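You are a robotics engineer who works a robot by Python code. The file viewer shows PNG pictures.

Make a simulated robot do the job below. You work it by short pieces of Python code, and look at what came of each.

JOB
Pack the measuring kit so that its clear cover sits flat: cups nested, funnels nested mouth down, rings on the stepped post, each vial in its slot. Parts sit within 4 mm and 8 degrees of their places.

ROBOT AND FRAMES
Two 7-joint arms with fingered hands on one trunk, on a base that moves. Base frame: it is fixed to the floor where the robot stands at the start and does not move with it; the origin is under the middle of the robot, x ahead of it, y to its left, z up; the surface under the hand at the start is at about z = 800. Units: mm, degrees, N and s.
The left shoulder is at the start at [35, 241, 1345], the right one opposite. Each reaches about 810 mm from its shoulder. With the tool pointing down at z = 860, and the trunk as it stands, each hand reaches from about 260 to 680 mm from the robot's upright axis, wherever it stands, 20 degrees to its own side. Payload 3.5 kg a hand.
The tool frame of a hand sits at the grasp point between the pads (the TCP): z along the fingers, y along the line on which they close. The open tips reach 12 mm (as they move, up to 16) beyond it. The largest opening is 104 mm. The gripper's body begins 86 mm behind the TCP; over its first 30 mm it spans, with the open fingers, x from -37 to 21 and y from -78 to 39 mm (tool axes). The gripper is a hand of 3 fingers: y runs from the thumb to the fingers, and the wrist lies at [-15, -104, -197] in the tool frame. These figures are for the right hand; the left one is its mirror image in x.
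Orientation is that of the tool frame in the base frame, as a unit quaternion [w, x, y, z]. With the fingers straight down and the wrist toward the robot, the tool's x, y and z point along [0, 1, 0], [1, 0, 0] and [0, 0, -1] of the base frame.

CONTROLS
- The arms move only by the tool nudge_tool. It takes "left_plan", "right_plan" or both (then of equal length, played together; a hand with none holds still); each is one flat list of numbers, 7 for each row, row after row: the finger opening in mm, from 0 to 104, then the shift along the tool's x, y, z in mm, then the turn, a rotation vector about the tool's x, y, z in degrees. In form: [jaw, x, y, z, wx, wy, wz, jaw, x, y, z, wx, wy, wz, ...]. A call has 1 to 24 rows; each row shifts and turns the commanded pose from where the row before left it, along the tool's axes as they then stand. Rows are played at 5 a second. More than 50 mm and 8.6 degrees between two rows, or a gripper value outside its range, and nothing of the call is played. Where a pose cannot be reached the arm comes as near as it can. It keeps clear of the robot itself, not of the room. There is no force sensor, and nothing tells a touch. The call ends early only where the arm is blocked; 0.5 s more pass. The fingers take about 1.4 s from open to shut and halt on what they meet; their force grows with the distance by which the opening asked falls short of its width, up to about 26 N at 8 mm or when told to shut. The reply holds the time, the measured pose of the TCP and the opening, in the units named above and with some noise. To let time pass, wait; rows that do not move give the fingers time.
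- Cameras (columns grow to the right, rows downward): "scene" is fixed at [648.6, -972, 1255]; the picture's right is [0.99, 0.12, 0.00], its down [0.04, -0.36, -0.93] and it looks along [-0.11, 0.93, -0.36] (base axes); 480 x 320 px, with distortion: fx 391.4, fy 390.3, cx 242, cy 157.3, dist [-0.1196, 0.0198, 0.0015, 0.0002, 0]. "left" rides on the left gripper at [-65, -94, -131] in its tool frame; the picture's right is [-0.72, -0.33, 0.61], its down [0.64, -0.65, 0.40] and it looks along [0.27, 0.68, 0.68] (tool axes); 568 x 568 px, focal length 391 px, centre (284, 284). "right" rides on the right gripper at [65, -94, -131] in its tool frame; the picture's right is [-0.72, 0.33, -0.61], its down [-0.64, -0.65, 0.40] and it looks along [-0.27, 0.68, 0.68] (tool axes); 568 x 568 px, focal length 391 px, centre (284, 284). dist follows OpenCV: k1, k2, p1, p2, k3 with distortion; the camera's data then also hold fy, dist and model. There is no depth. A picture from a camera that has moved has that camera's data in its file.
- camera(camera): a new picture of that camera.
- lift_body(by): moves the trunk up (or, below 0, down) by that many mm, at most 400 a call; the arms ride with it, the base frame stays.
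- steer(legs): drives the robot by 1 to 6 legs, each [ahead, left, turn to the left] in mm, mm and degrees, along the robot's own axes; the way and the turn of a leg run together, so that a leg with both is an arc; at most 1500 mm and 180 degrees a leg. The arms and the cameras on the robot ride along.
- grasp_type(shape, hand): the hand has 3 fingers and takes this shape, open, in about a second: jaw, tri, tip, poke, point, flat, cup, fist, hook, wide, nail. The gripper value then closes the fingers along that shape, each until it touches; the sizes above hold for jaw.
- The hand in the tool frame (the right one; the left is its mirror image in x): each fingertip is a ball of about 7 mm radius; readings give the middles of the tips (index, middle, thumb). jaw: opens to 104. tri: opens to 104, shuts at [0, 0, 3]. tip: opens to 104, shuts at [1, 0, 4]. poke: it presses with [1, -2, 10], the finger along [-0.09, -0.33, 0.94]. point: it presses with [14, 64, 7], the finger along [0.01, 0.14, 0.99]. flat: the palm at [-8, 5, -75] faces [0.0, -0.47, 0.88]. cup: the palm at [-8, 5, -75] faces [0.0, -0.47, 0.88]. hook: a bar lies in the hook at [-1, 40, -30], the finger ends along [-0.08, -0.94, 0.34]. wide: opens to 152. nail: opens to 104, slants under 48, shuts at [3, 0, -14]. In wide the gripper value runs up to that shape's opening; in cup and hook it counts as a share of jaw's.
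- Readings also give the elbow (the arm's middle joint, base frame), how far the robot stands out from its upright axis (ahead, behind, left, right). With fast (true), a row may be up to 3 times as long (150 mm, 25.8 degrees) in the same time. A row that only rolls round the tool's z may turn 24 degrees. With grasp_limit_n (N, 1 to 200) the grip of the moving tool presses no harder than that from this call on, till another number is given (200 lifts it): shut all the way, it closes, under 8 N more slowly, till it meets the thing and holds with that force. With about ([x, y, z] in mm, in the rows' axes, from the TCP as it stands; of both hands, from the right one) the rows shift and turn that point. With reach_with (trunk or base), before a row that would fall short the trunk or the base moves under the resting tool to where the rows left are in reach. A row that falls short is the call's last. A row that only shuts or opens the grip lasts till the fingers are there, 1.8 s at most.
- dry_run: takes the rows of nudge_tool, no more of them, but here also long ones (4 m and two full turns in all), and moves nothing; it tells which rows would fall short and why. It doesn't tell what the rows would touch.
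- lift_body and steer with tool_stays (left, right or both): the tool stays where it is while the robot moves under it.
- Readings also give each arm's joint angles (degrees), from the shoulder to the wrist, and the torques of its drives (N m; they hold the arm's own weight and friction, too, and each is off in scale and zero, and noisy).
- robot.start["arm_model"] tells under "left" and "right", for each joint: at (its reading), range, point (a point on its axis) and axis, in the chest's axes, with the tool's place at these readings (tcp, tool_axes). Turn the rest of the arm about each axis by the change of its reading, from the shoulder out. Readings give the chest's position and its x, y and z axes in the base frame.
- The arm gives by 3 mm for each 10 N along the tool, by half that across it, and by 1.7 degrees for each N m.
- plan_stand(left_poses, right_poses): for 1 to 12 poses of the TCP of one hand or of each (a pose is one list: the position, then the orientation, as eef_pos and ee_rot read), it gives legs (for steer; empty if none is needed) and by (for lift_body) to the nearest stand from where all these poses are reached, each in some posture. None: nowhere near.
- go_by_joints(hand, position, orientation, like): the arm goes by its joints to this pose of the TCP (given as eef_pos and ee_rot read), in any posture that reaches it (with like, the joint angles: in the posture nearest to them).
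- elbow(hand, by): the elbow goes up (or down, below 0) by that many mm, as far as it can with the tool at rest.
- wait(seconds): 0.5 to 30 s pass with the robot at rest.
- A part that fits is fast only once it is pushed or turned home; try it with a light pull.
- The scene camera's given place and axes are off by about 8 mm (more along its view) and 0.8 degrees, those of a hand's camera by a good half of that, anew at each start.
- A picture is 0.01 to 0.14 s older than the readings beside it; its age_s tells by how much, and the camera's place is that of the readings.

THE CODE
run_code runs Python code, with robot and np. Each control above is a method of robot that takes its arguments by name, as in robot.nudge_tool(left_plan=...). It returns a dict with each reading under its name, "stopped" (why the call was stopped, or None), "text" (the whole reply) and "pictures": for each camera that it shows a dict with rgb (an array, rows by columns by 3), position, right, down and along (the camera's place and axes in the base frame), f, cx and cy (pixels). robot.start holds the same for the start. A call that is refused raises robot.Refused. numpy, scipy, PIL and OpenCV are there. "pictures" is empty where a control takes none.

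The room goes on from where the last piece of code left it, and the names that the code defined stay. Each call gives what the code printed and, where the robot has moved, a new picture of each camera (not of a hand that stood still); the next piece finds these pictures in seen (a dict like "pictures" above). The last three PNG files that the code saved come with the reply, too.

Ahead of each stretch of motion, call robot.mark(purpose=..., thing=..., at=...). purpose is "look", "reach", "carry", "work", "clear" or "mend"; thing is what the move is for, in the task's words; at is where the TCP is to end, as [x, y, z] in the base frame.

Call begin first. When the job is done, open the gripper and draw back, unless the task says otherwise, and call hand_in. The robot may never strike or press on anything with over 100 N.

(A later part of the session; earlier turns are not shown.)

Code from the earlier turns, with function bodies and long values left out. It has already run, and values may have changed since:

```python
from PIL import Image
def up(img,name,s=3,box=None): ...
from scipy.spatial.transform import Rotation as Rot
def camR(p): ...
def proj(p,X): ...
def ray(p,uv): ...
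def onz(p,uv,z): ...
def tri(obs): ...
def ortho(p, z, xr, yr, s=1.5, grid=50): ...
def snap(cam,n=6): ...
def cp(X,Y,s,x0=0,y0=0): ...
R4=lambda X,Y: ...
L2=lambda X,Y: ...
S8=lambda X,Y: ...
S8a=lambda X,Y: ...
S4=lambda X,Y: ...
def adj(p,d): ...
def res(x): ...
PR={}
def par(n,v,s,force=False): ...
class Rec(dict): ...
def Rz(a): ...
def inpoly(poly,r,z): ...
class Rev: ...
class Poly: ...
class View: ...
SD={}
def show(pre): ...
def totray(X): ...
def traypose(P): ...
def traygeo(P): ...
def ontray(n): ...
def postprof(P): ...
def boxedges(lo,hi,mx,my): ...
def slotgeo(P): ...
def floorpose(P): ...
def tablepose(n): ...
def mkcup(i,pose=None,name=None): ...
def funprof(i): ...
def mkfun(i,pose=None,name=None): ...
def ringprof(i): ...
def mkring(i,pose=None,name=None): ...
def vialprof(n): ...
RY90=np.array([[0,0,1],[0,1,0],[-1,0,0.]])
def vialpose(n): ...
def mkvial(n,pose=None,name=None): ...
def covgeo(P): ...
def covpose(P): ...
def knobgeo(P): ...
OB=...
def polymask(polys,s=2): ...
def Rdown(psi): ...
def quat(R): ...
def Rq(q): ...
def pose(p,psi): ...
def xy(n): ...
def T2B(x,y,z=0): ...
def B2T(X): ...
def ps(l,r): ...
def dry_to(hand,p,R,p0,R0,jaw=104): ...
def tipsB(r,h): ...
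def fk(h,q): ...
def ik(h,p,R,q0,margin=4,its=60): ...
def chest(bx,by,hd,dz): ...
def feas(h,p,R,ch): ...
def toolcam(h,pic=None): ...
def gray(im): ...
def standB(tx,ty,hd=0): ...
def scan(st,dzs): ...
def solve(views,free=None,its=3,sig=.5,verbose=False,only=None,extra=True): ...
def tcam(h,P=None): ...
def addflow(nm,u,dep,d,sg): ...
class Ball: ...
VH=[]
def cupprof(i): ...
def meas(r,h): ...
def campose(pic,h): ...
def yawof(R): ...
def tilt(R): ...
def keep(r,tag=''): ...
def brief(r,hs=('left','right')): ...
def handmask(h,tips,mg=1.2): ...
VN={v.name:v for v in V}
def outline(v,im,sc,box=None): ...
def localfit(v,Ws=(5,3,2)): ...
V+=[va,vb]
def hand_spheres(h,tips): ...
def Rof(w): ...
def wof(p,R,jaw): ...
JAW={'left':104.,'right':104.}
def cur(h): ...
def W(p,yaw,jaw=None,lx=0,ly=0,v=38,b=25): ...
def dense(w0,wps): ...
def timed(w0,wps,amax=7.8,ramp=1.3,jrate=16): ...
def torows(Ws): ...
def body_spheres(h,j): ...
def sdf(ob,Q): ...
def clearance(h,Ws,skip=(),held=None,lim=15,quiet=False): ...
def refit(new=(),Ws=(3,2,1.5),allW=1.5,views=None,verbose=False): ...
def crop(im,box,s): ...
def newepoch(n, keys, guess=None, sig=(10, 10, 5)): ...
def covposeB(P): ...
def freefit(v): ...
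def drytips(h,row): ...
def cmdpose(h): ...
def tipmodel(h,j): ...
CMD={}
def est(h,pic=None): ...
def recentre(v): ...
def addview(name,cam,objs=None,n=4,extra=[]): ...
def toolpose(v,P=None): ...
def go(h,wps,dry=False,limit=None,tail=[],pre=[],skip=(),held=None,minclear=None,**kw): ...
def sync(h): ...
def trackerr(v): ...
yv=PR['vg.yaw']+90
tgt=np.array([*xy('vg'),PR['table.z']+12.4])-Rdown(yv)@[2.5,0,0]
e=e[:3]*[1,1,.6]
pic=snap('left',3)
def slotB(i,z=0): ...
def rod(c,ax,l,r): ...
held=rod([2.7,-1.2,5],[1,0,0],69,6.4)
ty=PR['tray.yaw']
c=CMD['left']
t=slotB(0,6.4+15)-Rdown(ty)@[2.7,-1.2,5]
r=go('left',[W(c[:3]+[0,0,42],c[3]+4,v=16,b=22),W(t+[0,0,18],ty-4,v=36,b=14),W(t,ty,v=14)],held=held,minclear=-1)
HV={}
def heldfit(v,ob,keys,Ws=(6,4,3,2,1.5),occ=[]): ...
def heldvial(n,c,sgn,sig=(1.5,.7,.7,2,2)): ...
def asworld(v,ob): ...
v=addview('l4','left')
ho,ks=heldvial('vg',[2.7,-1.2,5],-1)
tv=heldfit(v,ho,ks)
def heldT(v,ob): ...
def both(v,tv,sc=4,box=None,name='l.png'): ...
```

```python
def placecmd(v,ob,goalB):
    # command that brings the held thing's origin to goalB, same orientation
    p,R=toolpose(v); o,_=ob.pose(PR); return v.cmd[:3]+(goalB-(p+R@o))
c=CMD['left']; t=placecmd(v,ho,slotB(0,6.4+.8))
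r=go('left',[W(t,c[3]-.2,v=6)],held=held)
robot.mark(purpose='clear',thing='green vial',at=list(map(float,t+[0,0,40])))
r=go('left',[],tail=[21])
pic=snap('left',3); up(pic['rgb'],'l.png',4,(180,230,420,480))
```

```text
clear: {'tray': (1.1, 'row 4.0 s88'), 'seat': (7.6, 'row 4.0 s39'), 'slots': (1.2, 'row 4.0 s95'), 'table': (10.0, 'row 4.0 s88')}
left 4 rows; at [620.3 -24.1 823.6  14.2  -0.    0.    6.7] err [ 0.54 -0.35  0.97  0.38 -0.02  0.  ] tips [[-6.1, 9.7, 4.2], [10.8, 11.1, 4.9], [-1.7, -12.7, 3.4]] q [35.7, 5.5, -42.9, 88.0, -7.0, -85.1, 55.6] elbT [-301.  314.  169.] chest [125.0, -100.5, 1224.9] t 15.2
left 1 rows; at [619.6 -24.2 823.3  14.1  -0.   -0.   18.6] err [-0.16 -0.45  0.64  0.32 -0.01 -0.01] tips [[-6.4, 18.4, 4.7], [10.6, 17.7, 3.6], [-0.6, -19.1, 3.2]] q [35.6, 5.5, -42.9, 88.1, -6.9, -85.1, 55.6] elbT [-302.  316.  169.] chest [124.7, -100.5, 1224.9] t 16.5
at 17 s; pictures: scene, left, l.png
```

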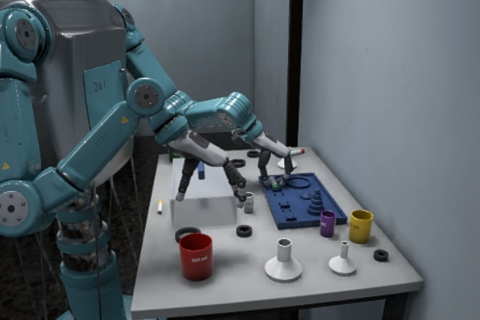

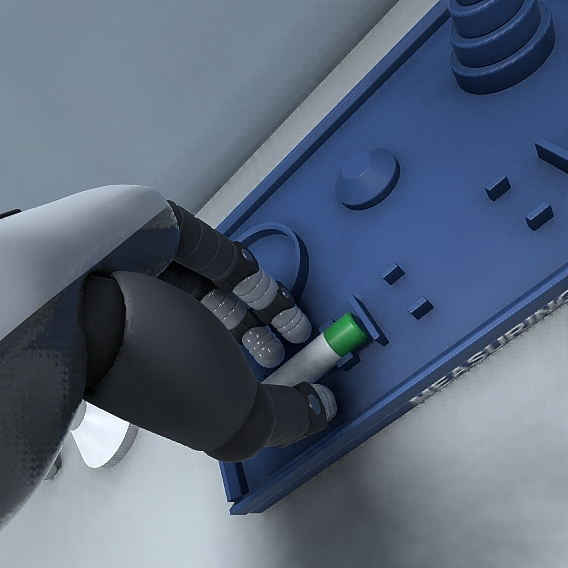

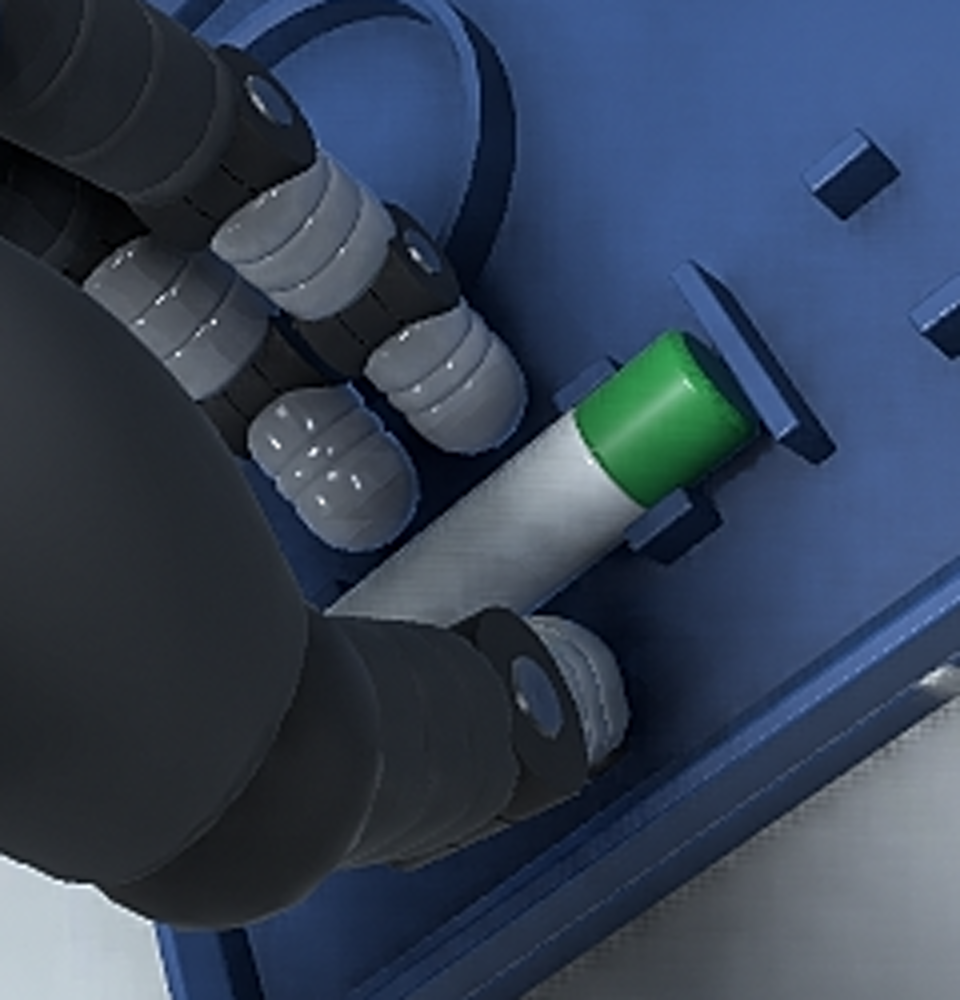

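```python
def placedvial(n,i,sgn=-1):
    for k,v,s in[('x',PR['slot.x'],2),('y',(PR[f'slot.s{i}']+PR[f'slot.s{i+1}'])/2,2),('yaw',90*sgn,2)]: par(f'p.{n}.{k}',v,s,True)
    def ps(P):
        o,R=floorpose(P); return o+R@[P[f'p.{n}.x'],P[f'p.{n}.y'],P[n+'.r']],R@Rz(P[f'p.{n}.yaw'])@RY90
    OB[n]=mkvial(n,ps)
placedvial('vg',0)
par('seat.ro',35,.03,True); par('cone.h0',2.6,.1,True); par('slot.pt',2.5,.05,True)
def hand_spheres(h,tips):
    sg=np.array([1 if h=='right' else -1,1,1]); t=np.array(tips,float)*sg; L=[]
    def chain(pts):
        for (a,ra),(b,rb) in zip(pts[:-1],pts[1:]):
            for u in np.linspace(0,1,8): L.append((*((np.array(a)*(1-u)+np.array(b)*u)*sg),ra*(1-u)+rb*u))
    for tip,mx in((t[0],10),(t[1],-14)):
        m=np.array([mx,29,-68.]); a=np.arctan2(tip[1]-29,tip[2]+68)+np.radians(25); pip=np.array([(mx+tip[0])/2,29+45*np.sin(a),-68+45*np.cos(a)])
        chain([(m,11),(pip,9),((pip+tip*2)/3+[0,2,0],8),(tip,7)])
    b=np.array([0,-26,-98.]); tip=t[2]; k=(tip[1]+59)/51
    chain([(b,15),(b+(tip-b)*.3+[0,-1-3*k,0],16.5),(b+(tip-b)*.55+[0,-3-9*k,0],10.5),(b+(tip-b)*.85+[0,-4-2*k,0],9.5),(tip+[0,-1,0],8)])
    return np.array(L)
for v in V:
    if v.cam!='scene': v.mask=handmask(v.cam,v.r[v.cam+'_fingertips'])
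v=addview('l5','left'); V.append(v)
for W_ in(3,2,1.5):
    for u in V: u.measure(W_ if u.name in('l4','l5','l3') else min(W_,2))
    solve(V+VH,its=1,verbose=True)
show(['p.vg.','seat.','cone.','post.','slot.','tray.','table.','left.','vr.'])
c=CMD['left']; yv=PR['vr.yaw']-90; t=np.array([*xy('vr'),PR['table.z']+12.4])-Rdown(yv)@[2.5,0,0]
wps=[W(c[:3]+[0,0,45],c[3],22,v=20,b=30),W([645,100,897],-15,26,b=45),W([t[0]-2,t[1]-12,893],yv+4,28,b=25),W(t+[0,0,42],yv,28,v=22)]
Ws=go('left',wps,dry=True)
Image.fromarray(outline(v,v.draw(None,2.5),2.5)).save('l.png')
```

```text
N 239 n 11692 med|r| 0.28 step 0.581
N 239 n 11630 med|r| 0.273 step 0.66
N 239 n 11392 med|r| 0.262 step 0.217
p.vg. x=-46.60(0.28) y=76.39(0.24) yaw=-89.63(0.65)
seat. x=20.81(0.16) y=80.21(0.13) ri=31.90(0.08) ro=34.98(0.03) h=5.90(0.15)
cone. x=22.10(0.16) y=-0.12(0.09) r=17.22(0.08) h0=2.62(0.10) h=13.18(0.17) rt=7.65(0.08)
post. x=21.67(0.16) y=-78.88(0.13) r0=19.89(0.06) dr=3.55(0.03) dh=11.62(0.04) ht=12.27(0.17)
slot. x=-45.49(0.17) h=8.23(0.24) t=2.70(0.13) hw=11.41(0.23) s0=113.89(0.27) s1=38.83(0.15) s2=-51.10(0.15) s3=-111.00(0.24) pl=3.92(0.08) pt=2.48(0.05) ph=4.61(0.22) p0=97.26(0.43) p1=55.26(0.25) p2=19.30(0.15) p3=-31.57(0.19) p4=-64.40(0.26) p5=-97.38(0.28) g0=8.90(0.25) g1=9.38(0.12) g2=7.42(0.23)
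tray. x=680.84(0.41) y=-84.98(0.26) yaw=14.02(0.08) hx=79.86(0.12) hy=129.81(0.15) h=17.68(0.11) t=5.50(0.12) fl=9.22(0.12)
table. z=801.33(0.57)
left. tx=-1.24(0.31) ty=-1.32(0.29) tz=5.11(0.51) rx=-0.27(0.05) ry=0.19(0.05) rz=0.25(0.06)
vr. x=669.16(0.89) y=240.11(0.68) yaw=35.55(0.36) l=84.90(1.79) r=7.25(0.13) rc=7.64(0.42) cl=13.37(1.76)
clear: {'tray': (0.5, 'row 0.0 s23'), 'seat': (3.2, 'row 0.0 s43'), 'slots': (4.5, 'row 0.0 s47'), 'vg': (2.7, 'row 0.0 s79'), 'table': (9.7, 'row 0.0 s23')}
DRY 13 every row is in reach
at 17 s; pictures: scene, l.png
```

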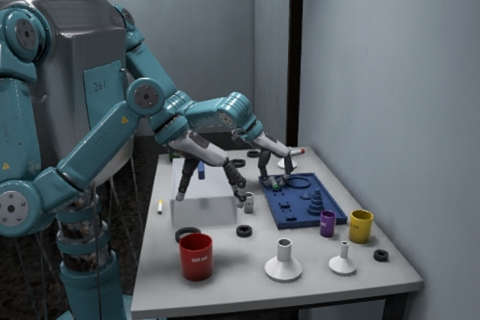

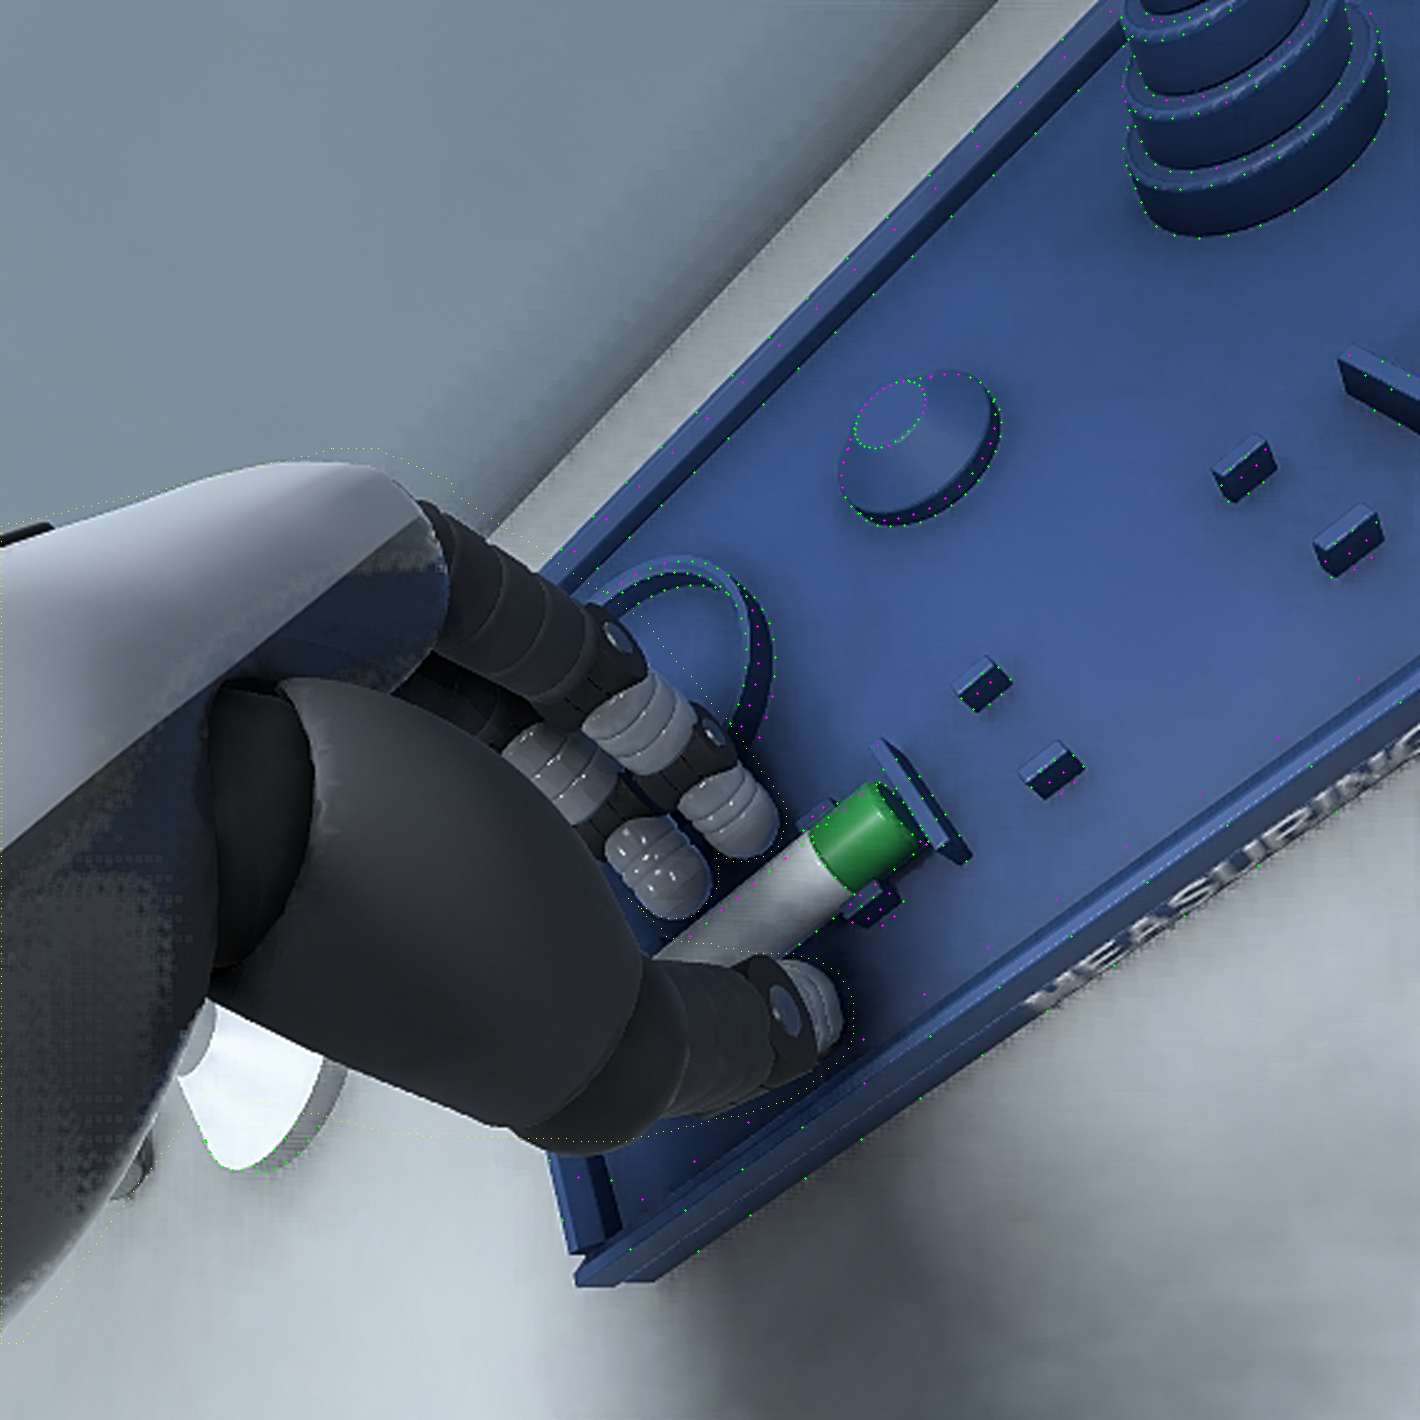

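```python
par('slot.ph',7,.1,True); par('cone.h0',4,.1,True)
robot.mark(purpose='reach',thing='red vial',at=list(map(float,t)))
r=go('left',wps)
v=addview('l6','left'); V.append(v)
for u in V[-3:-1]: u.measure(2)
refit([v],(5,3,2,1.5)); print('track',trackerr(v).round(2)); show(['vr.','left.','table.','f2.'])
Image.fromarray(outline(v,v.draw(None,2.5),2.5)).save('l.png')
```

```text
clear: {'tray': (0.5, 'row 0.0 s23'), 'seat': (3.2, 'row 0.0 s43'), 'slots': (4.0, 'row 0.0 s47'), 'vg': (2.7, 'row 0.0 s79'), 'table': (9.7, 'row 0.0 s23')}
left 13 rows; at [668.6 239.4 856.7 -54.5   0.2  -0.   24.2] err [ 1.44  0.78  0.95 -0.06  0.15 -0.03] tips [[-6.1, 21.0, 4.3], [10.9, 21.0, 4.1], [0.6, -22.2, 3.2]] q [51.9, 36.3, -28.7, 55.3, 76.4, -71.6, -60.2] elbT [-235.  463.  262.] chest [124.3, -100.8, 1227.4] t 19.5
N 245 n 11921 med|r| 0.255 step 0.074
track [ 0.8   0.63  1.2   0.06  0.09 -0.1 ]
vr. x=669.85(0.86) y=240.21(0.64) yaw=35.39(0.25) l=85.24(1.82) r=7.22(0.06) rc=7.65(0.42) cl=13.47(1.80)
left. tx=-1.14(0.31) ty=-1.18(0.28) tz=5.05(0.50) rx=-0.23(0.05) ry=0.16(0.04) rz=0.25(0.05)
table. z=801.22(0.54)
f2. x=652.13(0.37) y=143.60(0.30) r=30.21(0.10) rs=10.10(0.07) hc=26.76(0.64) h=59.00(0.18)
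at 20 s; pictures: scene, left, l.png
```

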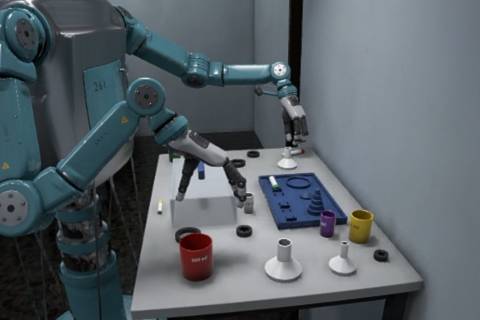

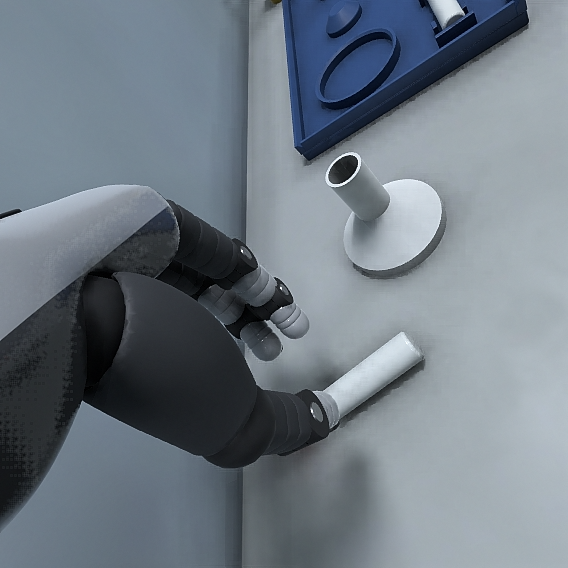

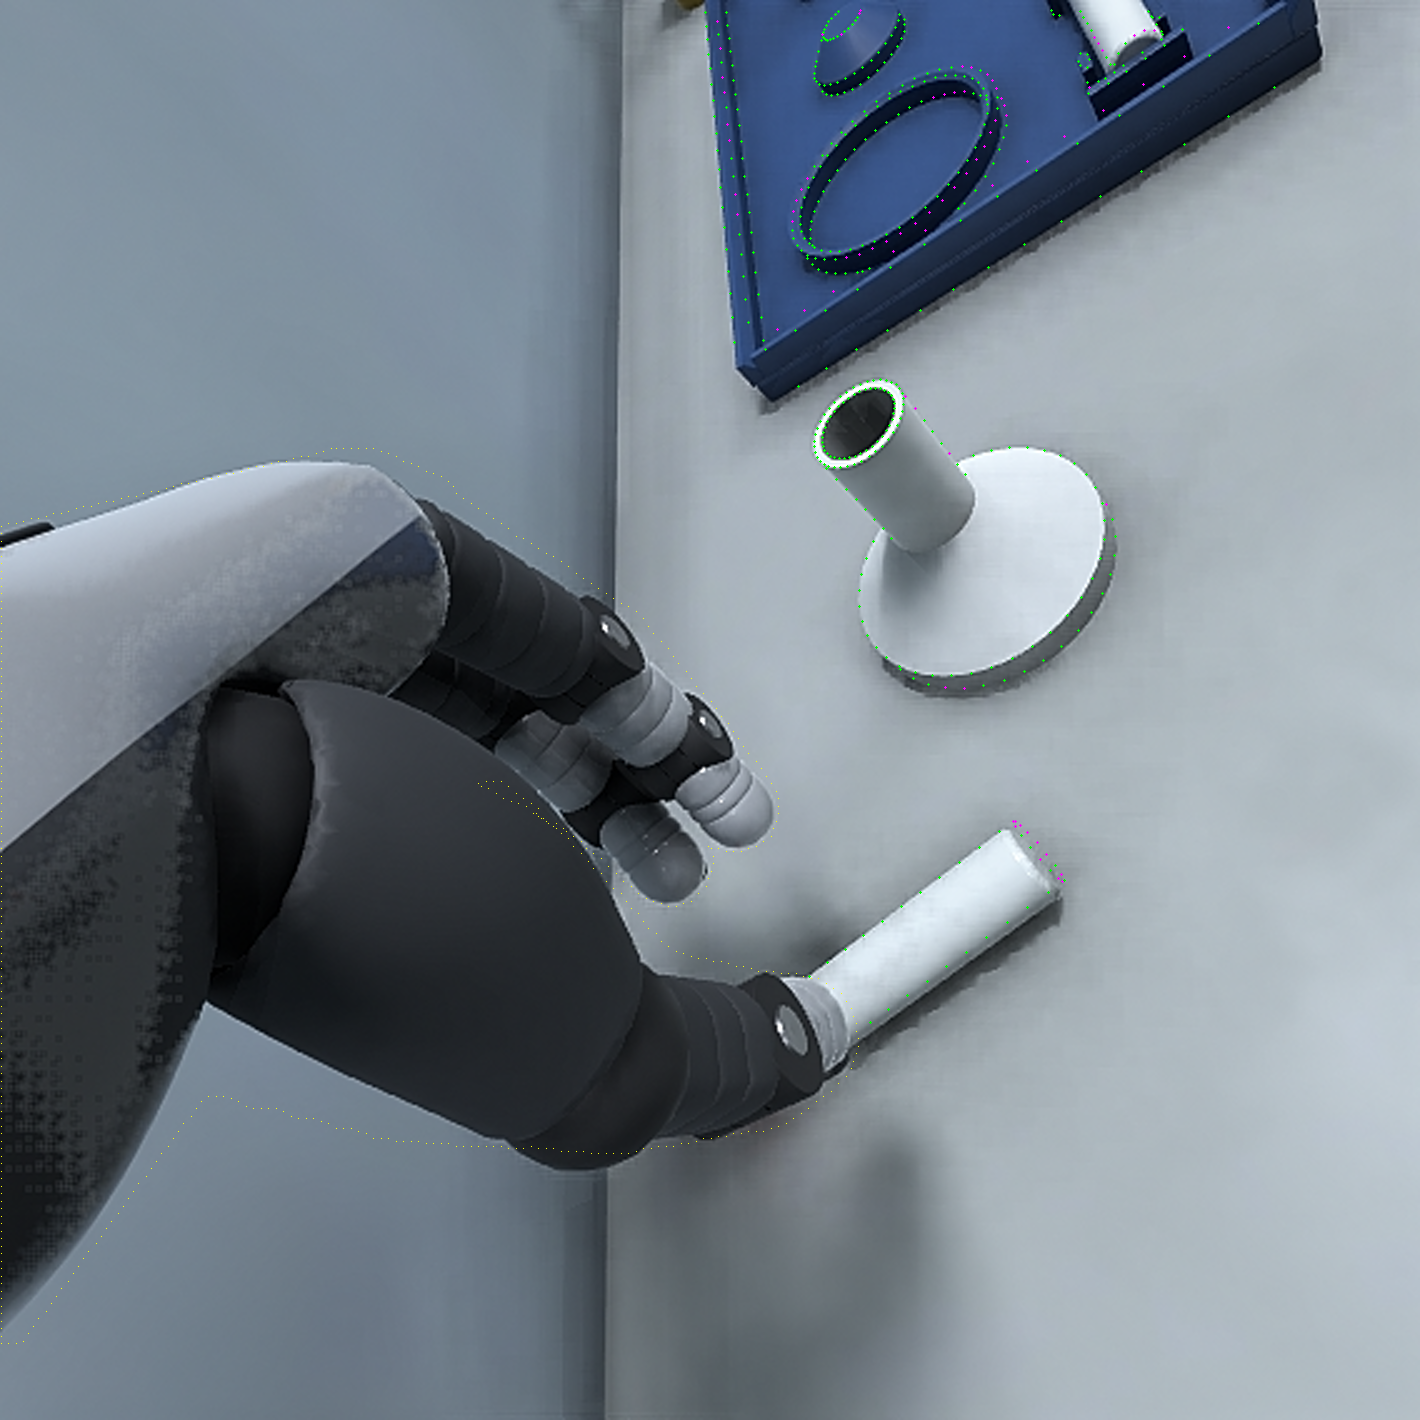

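```python
par('vr.l',83.6,.3,True); par('fun.h0',6.5,1,True); par('fun.dr',.8,.5)
def funprof(i):
    def f(P):
        r,rs,hc,h,t=P[f'f{i}.r'],P[f'f{i}.rs'],P[f'f{i}.hc'],P[f'f{i}.h'],P['fun.t']
        return [(0,0),(r-P['fun.dr'],0),(r,P['fun.h0']),(rs,hc),(rs,h),(rs-t,h),(rs-t,hc),(0,hc)]
    return f
for i in range(4): OB[f'f{i}'].prof=funprof(i); OB[f'f{i}'].circ=[1,2,4,5,3]
for W_ in(3,2,1.5):
    for u in V: u.measure(W_ if u is v else min(W_,2))
    solve(V+VH,its=1,verbose=True)
show(['vr.','fun.','f0.','f1.','f2.','f3.','table.'])
e=trackerr(v)[:3]; yv=PR['vr.yaw']-90; t=np.array([*xy('vr'),PR['table.z']+12.4])-Rdown(yv)@[2.5,0,0]-e*[.7,.7,.4]
r=go('left',[W(t+[0,0,12],yv,28,v=22,b=8),W(t,yv,28,v=8)],skip=('vr',),tail=[28,0],limit=8)
pic=snap('left',3); up(pic['rgb'],'l.png',4,(180,230,420,480))
```

```text
N 246 n 12439 med|r| 0.265 step 1.366
N 246 n 12417 med|r| 0.255 step 0.352
N 246 n 12176 med|r| 0.246 step 0.206
vr. x=669.96(0.46) y=240.16(0.38) yaw=35.36(0.26) l=83.62(0.30) r=7.19(0.07) rc=7.66(0.40) cl=12.43(0.96)
fun. h0=7.05(0.13) t=1.89(0.08) dr=-0.24(0.12)
f0. x=388.04(0.41) y=196.23(0.40) r=20.94(0.14) rs=3.99(0.10) hc=23.82(0.85) h=51.24(0.53)
f1. x=760.14(0.61) y=-354.18(0.46) r=25.49(0.23) rs=6.65(0.12) hc=25.93(0.30) h=55.56(0.18)
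f2. x=652.07(0.37) y=143.66(0.30) r=30.11(0.10) rs=10.06(0.07) hc=27.10(0.26) h=59.18(0.18)
f3. x=649.38(0.54) y=-373.50(0.43) r=34.53(0.12) rs=13.00(0.10) hc=28.82(0.21) h=63.58(0.16)
table. z=801.17(0.54)
clear: {'table': (0.3, 'row 4.0 s23')}
left 6 rows; at [668.3 239.  813.8 -54.3   0.3   0.    6.2] err [0.89 0.65 0.67 0.29 0.34 0.04] tips [[-6.3, 10.8, 5.5], [10.8, 11.6, 3.5], [-0.5, -14.9, 4.0]] q [51.2, 32.9, -28.6, 47.3, 76.2, -67.7, -66.7] elbT [-234.  446.  254.] chest [124.2, -100.9, 1227.4] t 21.7
at 22 s; pictures: scene, left, l.png
```

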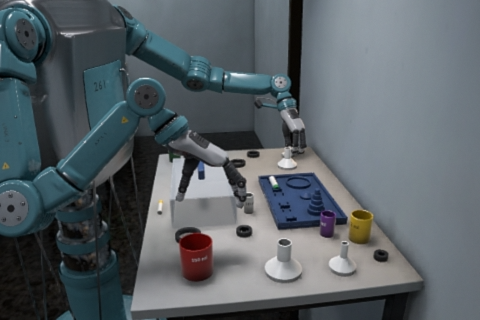

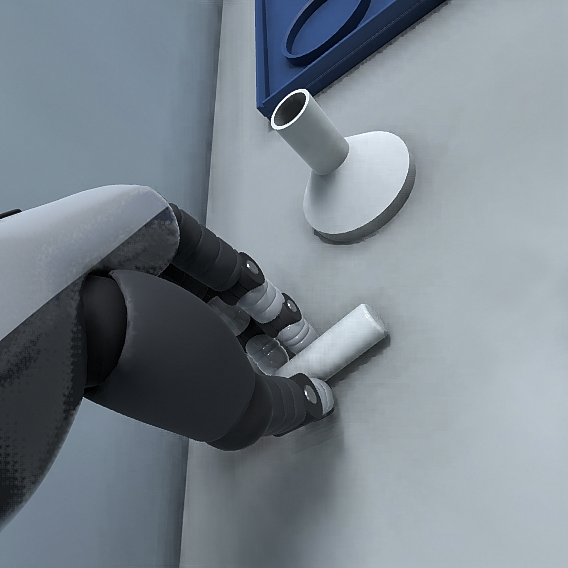

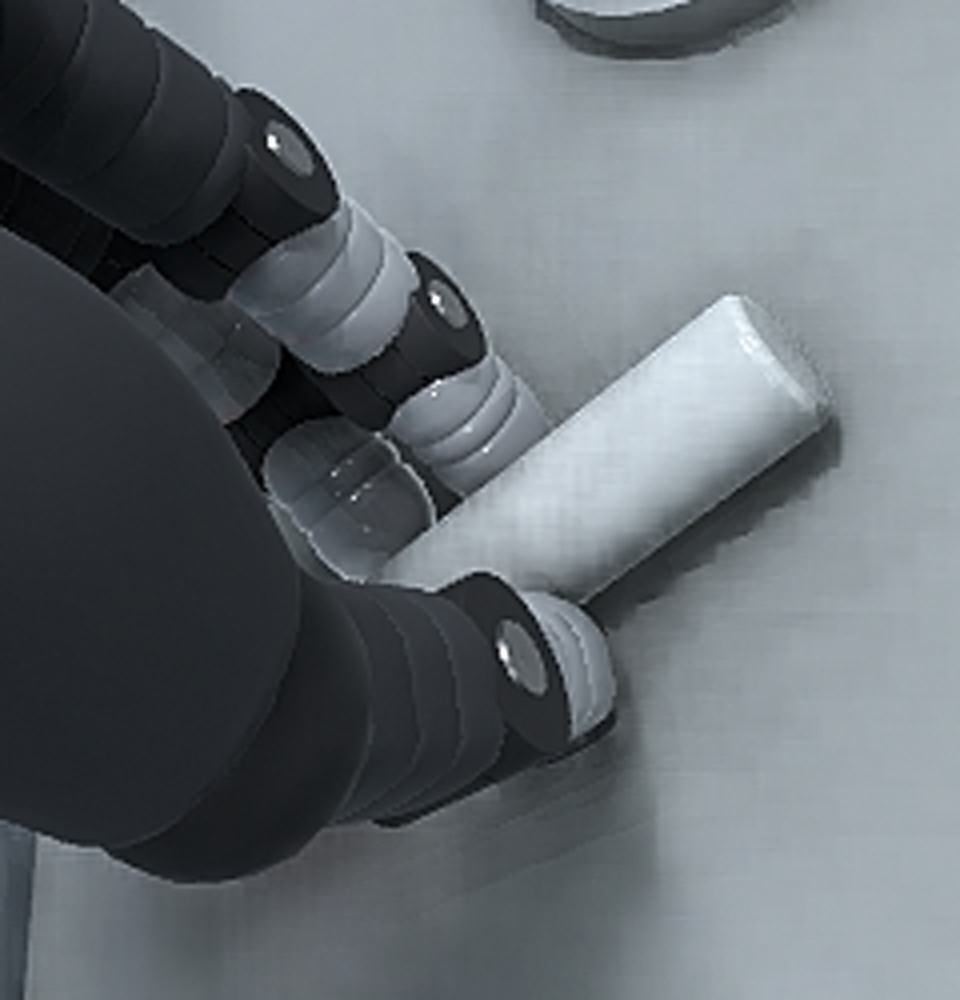

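```python
hc=[2.0,-1.6,5.2]; held=rod(hc,[1,0,0],84,7.2); OB.pop('vr')
ty=PR['tray.yaw']; c=CMD['left']; t=slotB(1,7.2+15)-Rdown(ty)@hc
robot.mark(purpose='carry',thing='red vial',at=list(map(float,t-[0,0,14])))
r=go('left',[W(c[:3]+[0,-4,78],c[3]+3,v=20,b=35),W([648,60,898],-5,v=38,b=50),W(t+[0,4,30],ty,v=36,b=20),W(t,ty,v=14)],held=held,minclear=0)
v=addview('l7','left'); ho,ks=heldvial('vr',hc,1); tv=heldfit(v,ho,ks); v.objs=v.objs+[asworld(v,ho)]
V.append(v); refit([v],(4,3,2,1.5)); print('track',trackerr(v).round(2)); print(heldT(v,ho),B2T(slotB(1)))
both(v,tv)
```

```text
clear: {'tray': (15.0, 'row 17.0 s88'), 'slots': (9.3, 'row 17.0 s88'), 'vg': (9.2, 'row 17.0 s95'), 'table': (-0.5, 'row 0.0 s88')}
left 17 rows; at [ 641.3 -104.3  837.3   13.9   -0.3    0.1    6.7] err [ 0.7  -0.88 -0.65 -0.09 -0.28  0.08] tips [[-6.4, 9.8, 5.1], [10.8, 11.6, 3.5], [0.9, -14.2, 3.2]] q [51.3, -1.4, -59.5, 71.7, 2.2, -84.6, 69.7] elbT [-258.  261.  219.] chest [124.8, -99.2, 1224.9] t 25.5
held h.vr.x=2.94(0.19) h.vr.y=-1.74(0.57) h.vr.z=5.25(0.66) h.vr.a=0.47(1.01) h.vr.b=0.73(0.97)
N 252 n 12796 med|r| 0.249 step 0.133
track [ 0.69 -0.63 -0.53 -0.09 -0.31  0.13]
(array([-44.97558511,  -5.89215179,  31.14      ]), array([0.00914158, 0.99984358, 0.01514084])) [-45.39235684  -6.08355316   9.5024499 ]
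at 26 s; pictures: scene, left, l.png
```

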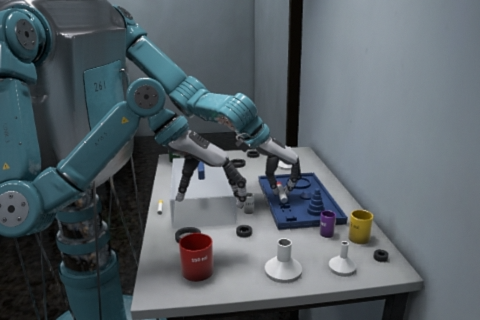

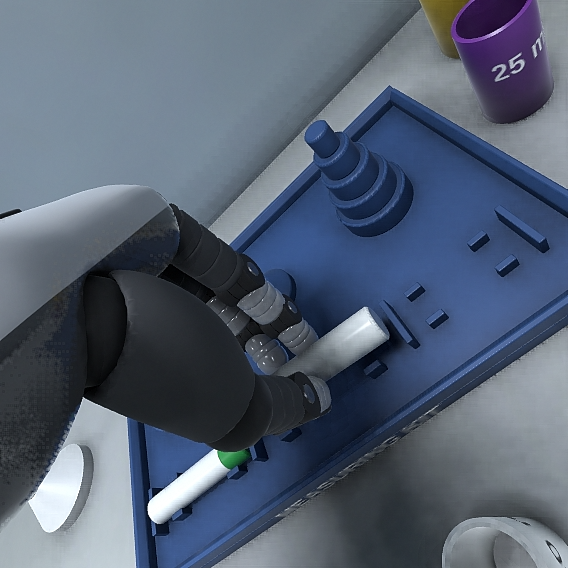

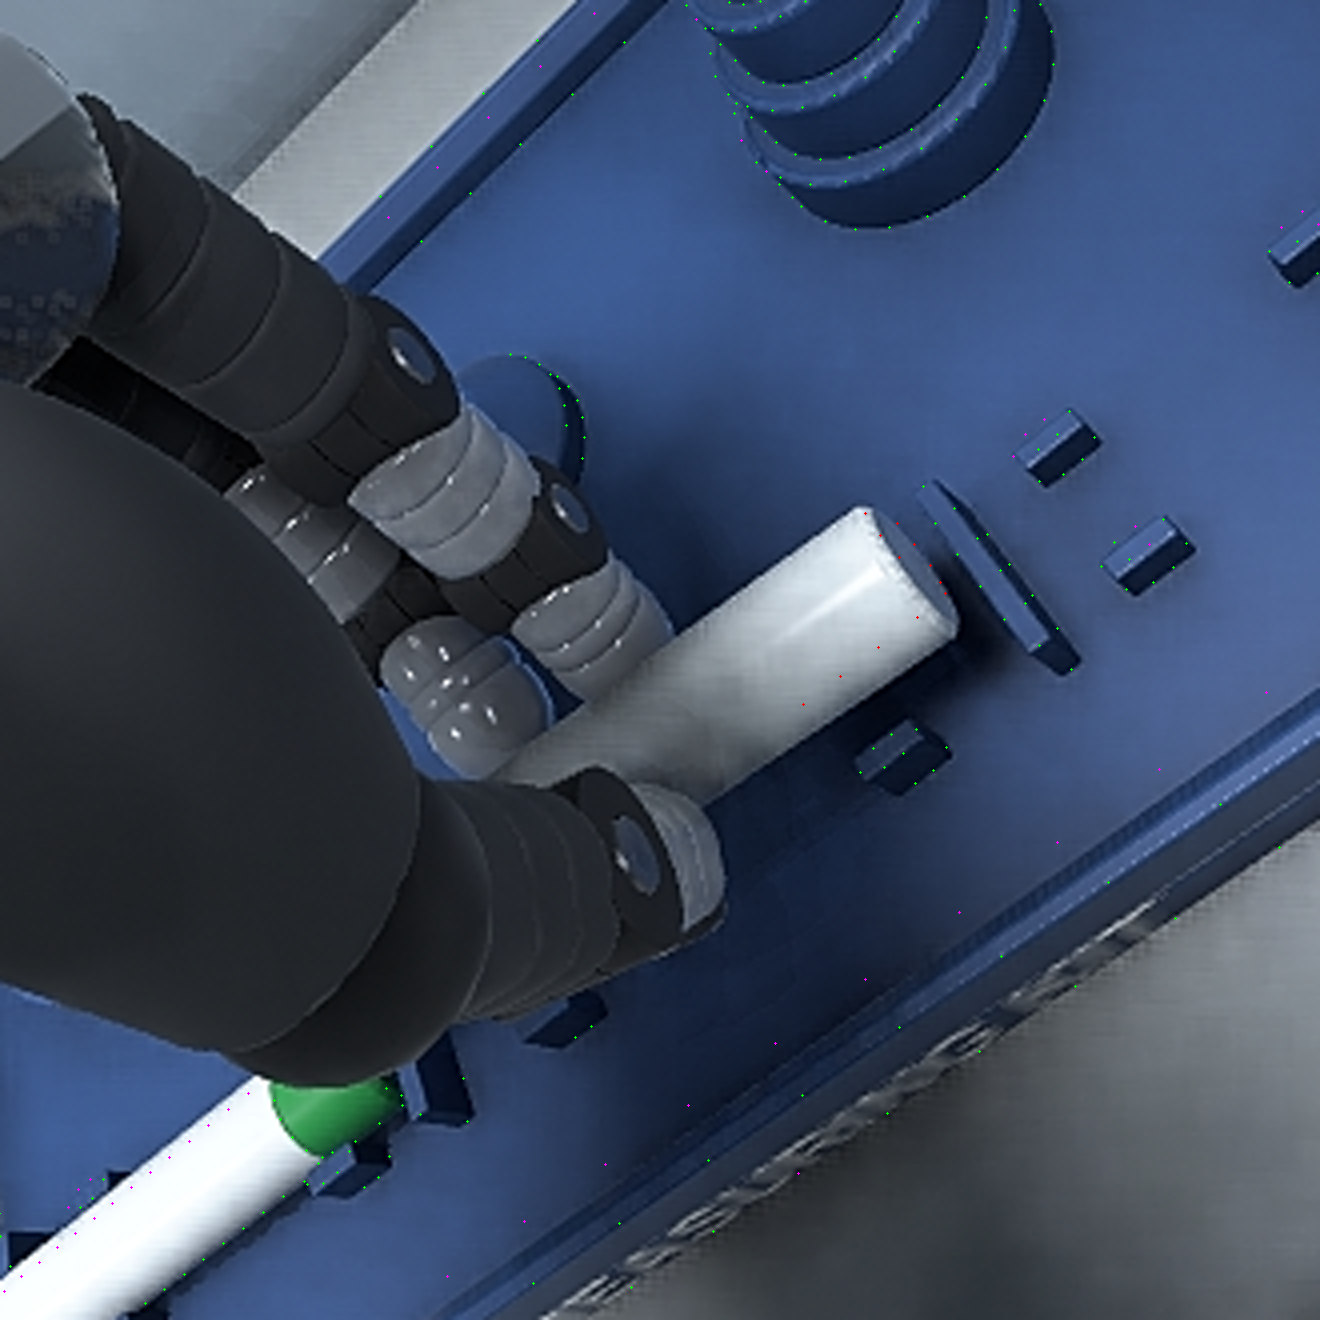

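```python
ho,ks=heldvial('vr',hc,1); ho.n=24; ho.sil=[(1,2,30)]
tv=heldfit(v,ho,ks,Ws=(12,9,6,4,2,1.5)); print(heldT(v,ho))
tv.draw('l.png',8,(260,280,410,410),meas=True)
```

```text
held h.vr.x=3.12(0.15) h.vr.y=-2.10(0.42) h.vr.z=5.61(0.58) h.vr.a=2.13(0.57) h.vr.b=0.90(0.67)
(array([-45.33285518,  -5.71073576,  30.77887158]), array([0.03799404, 0.99911237, 0.01819122]))
at 26 s; pictures: l.png
```

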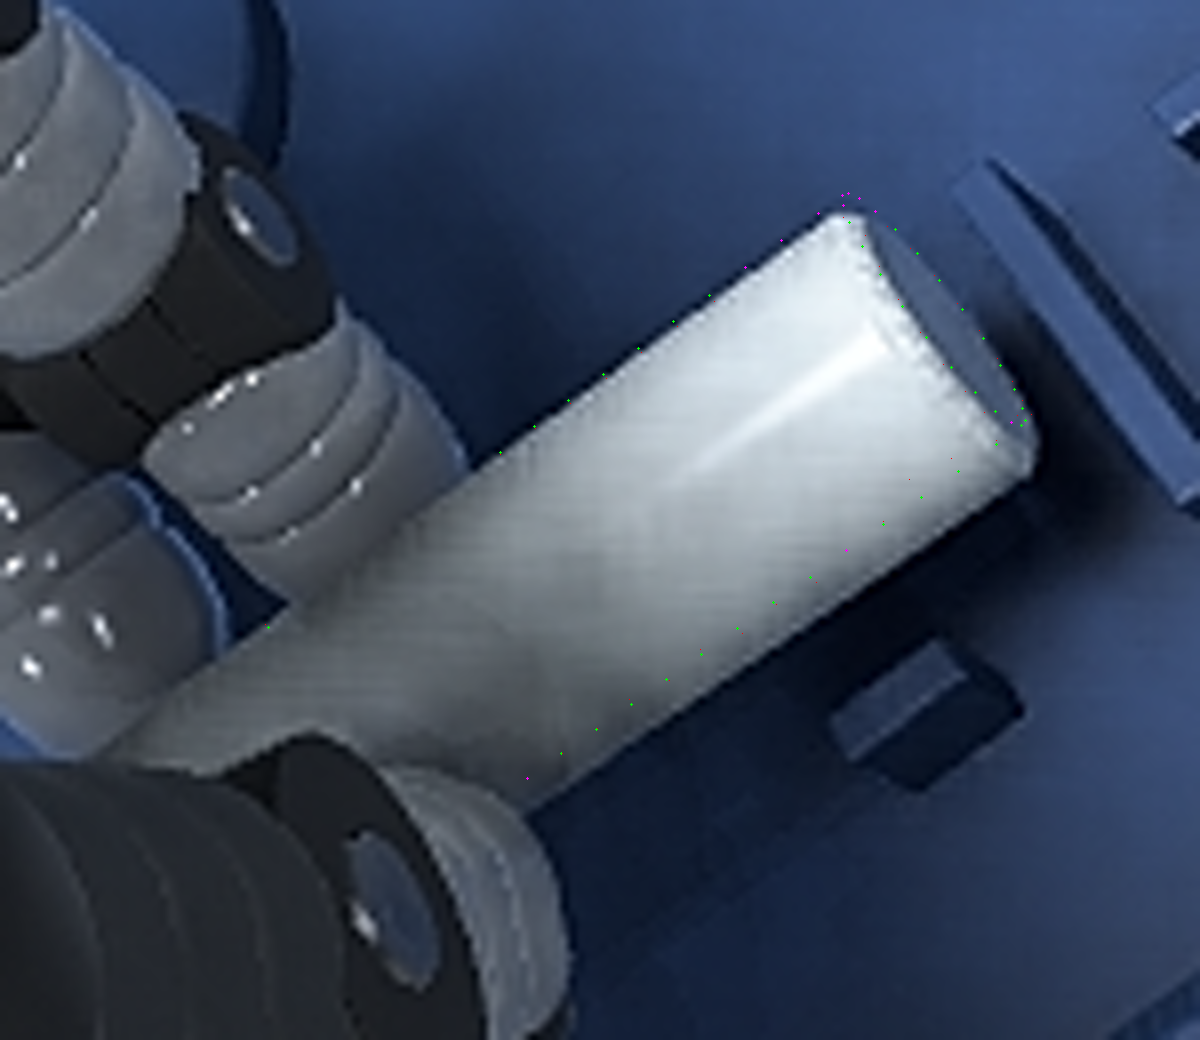

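```python
def heldfit(v,ob,keys,Ws=(8,6,4,3,2,1.5),occ=[],thr=4):
    tv=View('h'+v.name,toolcam(v.cam,v.pic),[ob]+occ,v.mask,cam=v.cam); tv.noise=False
    for W_ in Ws: tv.measure(W_,thr=thr); solve([tv],free=lambda k:k in keys,its=3,extra=False,sig=max(.5,W_/3))
    HV[v.name]=tv; print('held',' '.join(f"{k}={PR[k]:.2f}({SD.get(k,0):.2f})" for k in keys)); return tv
ho,ks=heldvial('vr',hc,1,sig=(1.5,1,1,4,4)); ho.n=24; ho.sil=[(1,2,30)]
par('vr.r',PR['vr.r'],.3,True)
tv=heldfit(v,ho,ks+['vr.r'],Ws=(12,9,6,4,2,1.5),thr=8); print(heldT(v,ho))
tv.draw('l.png',8,(260,280,410,410),meas=True)
```

```text
held h.vr.x=3.16(0.19) h.vr.y=-2.81(0.54) h.vr.z=5.38(0.84) h.vr.a=2.72(0.46) h.vr.b=2.21(0.60) vr.r=7.94(0.08)
(array([-46.04995589,  -5.66720118,  31.01183802]), array([0.04817192, 0.99799373, 0.04108502]))
at 26 s; pictures: l.png
```

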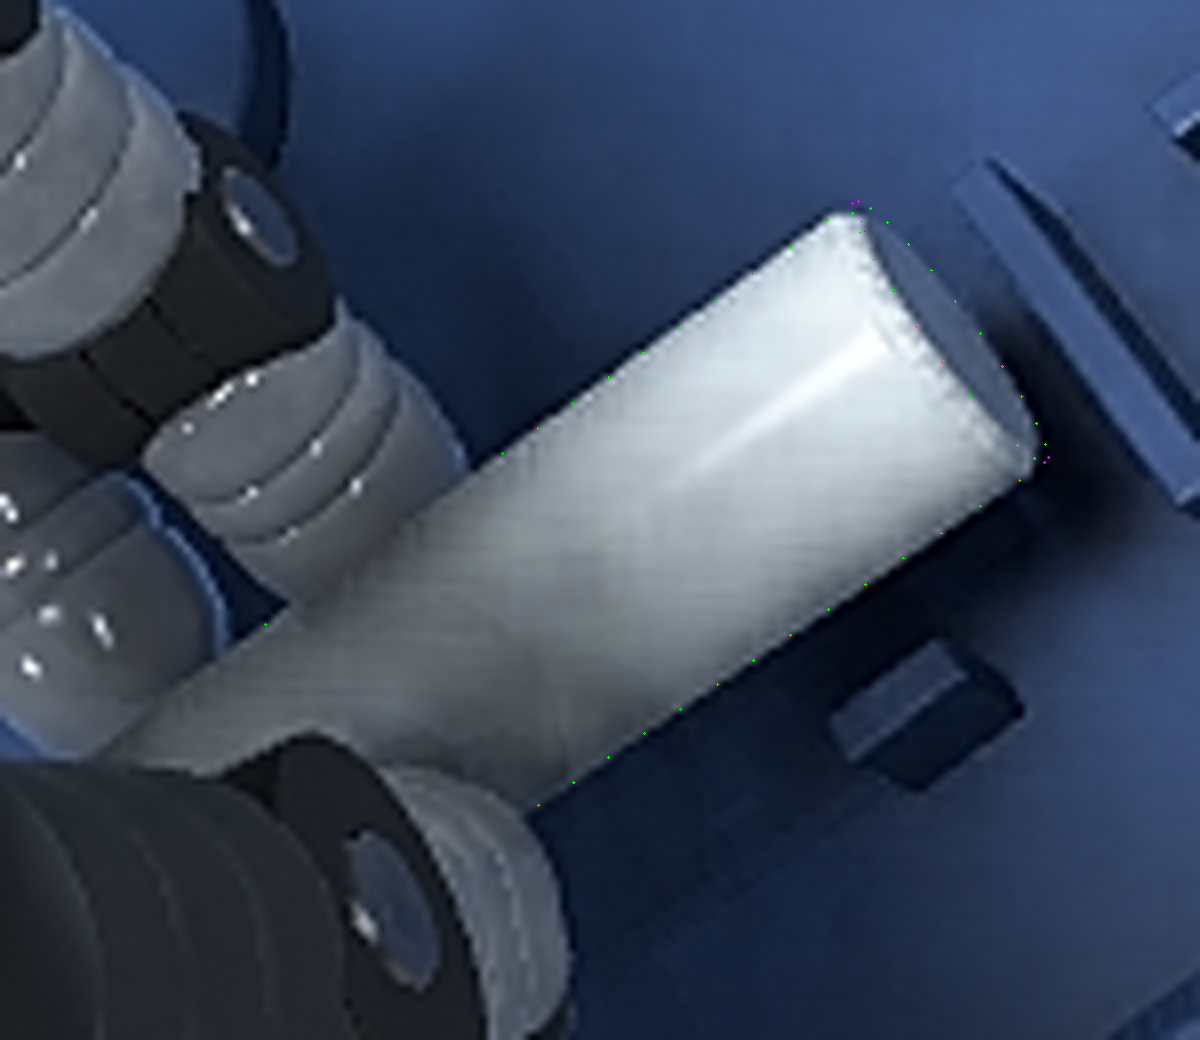

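```python
def placecmd(v,ob,goalB,dyaw=0,local=None):
    p,R=toolpose(v); o,Ro=ob.pose(PR)
    if local is not None: o=o+Ro@local
    return v.cmd[:3]+(goalB-(p+Rz(dyaw)@R@o))
c=CMD['left']; t=placecmd(v,ho,slotB(1,7.9+.6),2.5)
r=go('left',[W([t[0],t[1],t[2]+8],c[3]+2.5,v=6,b=3),W(t,c[3]+2.5,v=6)],held=None)
robot.mark(purpose='clear',thing='red vial',at=list(map(float,t+[0,0,60])))
r=go('left',[],tail=[24])
placedvial('vr',1,1)
v=addview('l8','left'); V.append(v); refit([v],(4,3,2,1.5)); show(['p.vr.','p.vg.','vr.','tray.'])
v.draw('l.png',4,(150,180,480,510))
```

```text
clear: {'tray': (3.1, 'row 4.0 s23'), 'slots': (6.0, 'row 4.0 s47'), 'table': (12.6, 'row 4.0 s23')}
left 4 rows; at [ 641.3 -104.3  825.8   16.5   -0.2    0.1    6.7] err [-0.17 -0.74  0.89  0.06 -0.2   0.07] tips [[-6.4, 9.8, 5.1], [10.8, 11.6, 3.5], [-0.3, -14.4, 3.5]] q [52.6, -1.7, -63.1, 68.7, 3.7, -83.7, 74.8] elbT [-258.  260.  225.] chest [124.6, -99.1, 1225.1] t 26.6
left 1 rows; at [ 641.  -104.6  825.9   16.5   -0.2    0.1   24.8] err [-0.48 -1.04  0.95  0.04 -0.18  0.07] tips [[-6.0, 20.1, 3.6], [10.6, 19.1, 4.5], [0.7, -19.6, 3.2]] q [52.6, -1.7, -63.1, 68.7, 3.7, -83.8, 74.7] elbT [-258.  260.  225.] chest [124.6, -99.1, 1225.1] t 27.9
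N 261 n 13340 med|r| 0.255 step 0.089
p.vr. x=-44.79(0.20) y=-6.35(0.20) yaw=88.45(0.45)
p.vg. x=-46.75(0.11) y=76.80(0.16) yaw=-89.70(0.19)
vr. x=670.26(0.42) y=240.29(0.36) yaw=35.54(0.29) l=83.62(0.30) r=7.33(0.07) rc=7.67(0.40) cl=12.47(0.95)
tray. x=681.26(0.32) y=-85.09(0.22) yaw=13.93(0.06) hx=80.05(0.10) hy=130.00(0.13) h=17.86(0.09) t=5.87(0.09) fl=9.61(0.10)
at 28 s; pictures: scene, left, l.png
```

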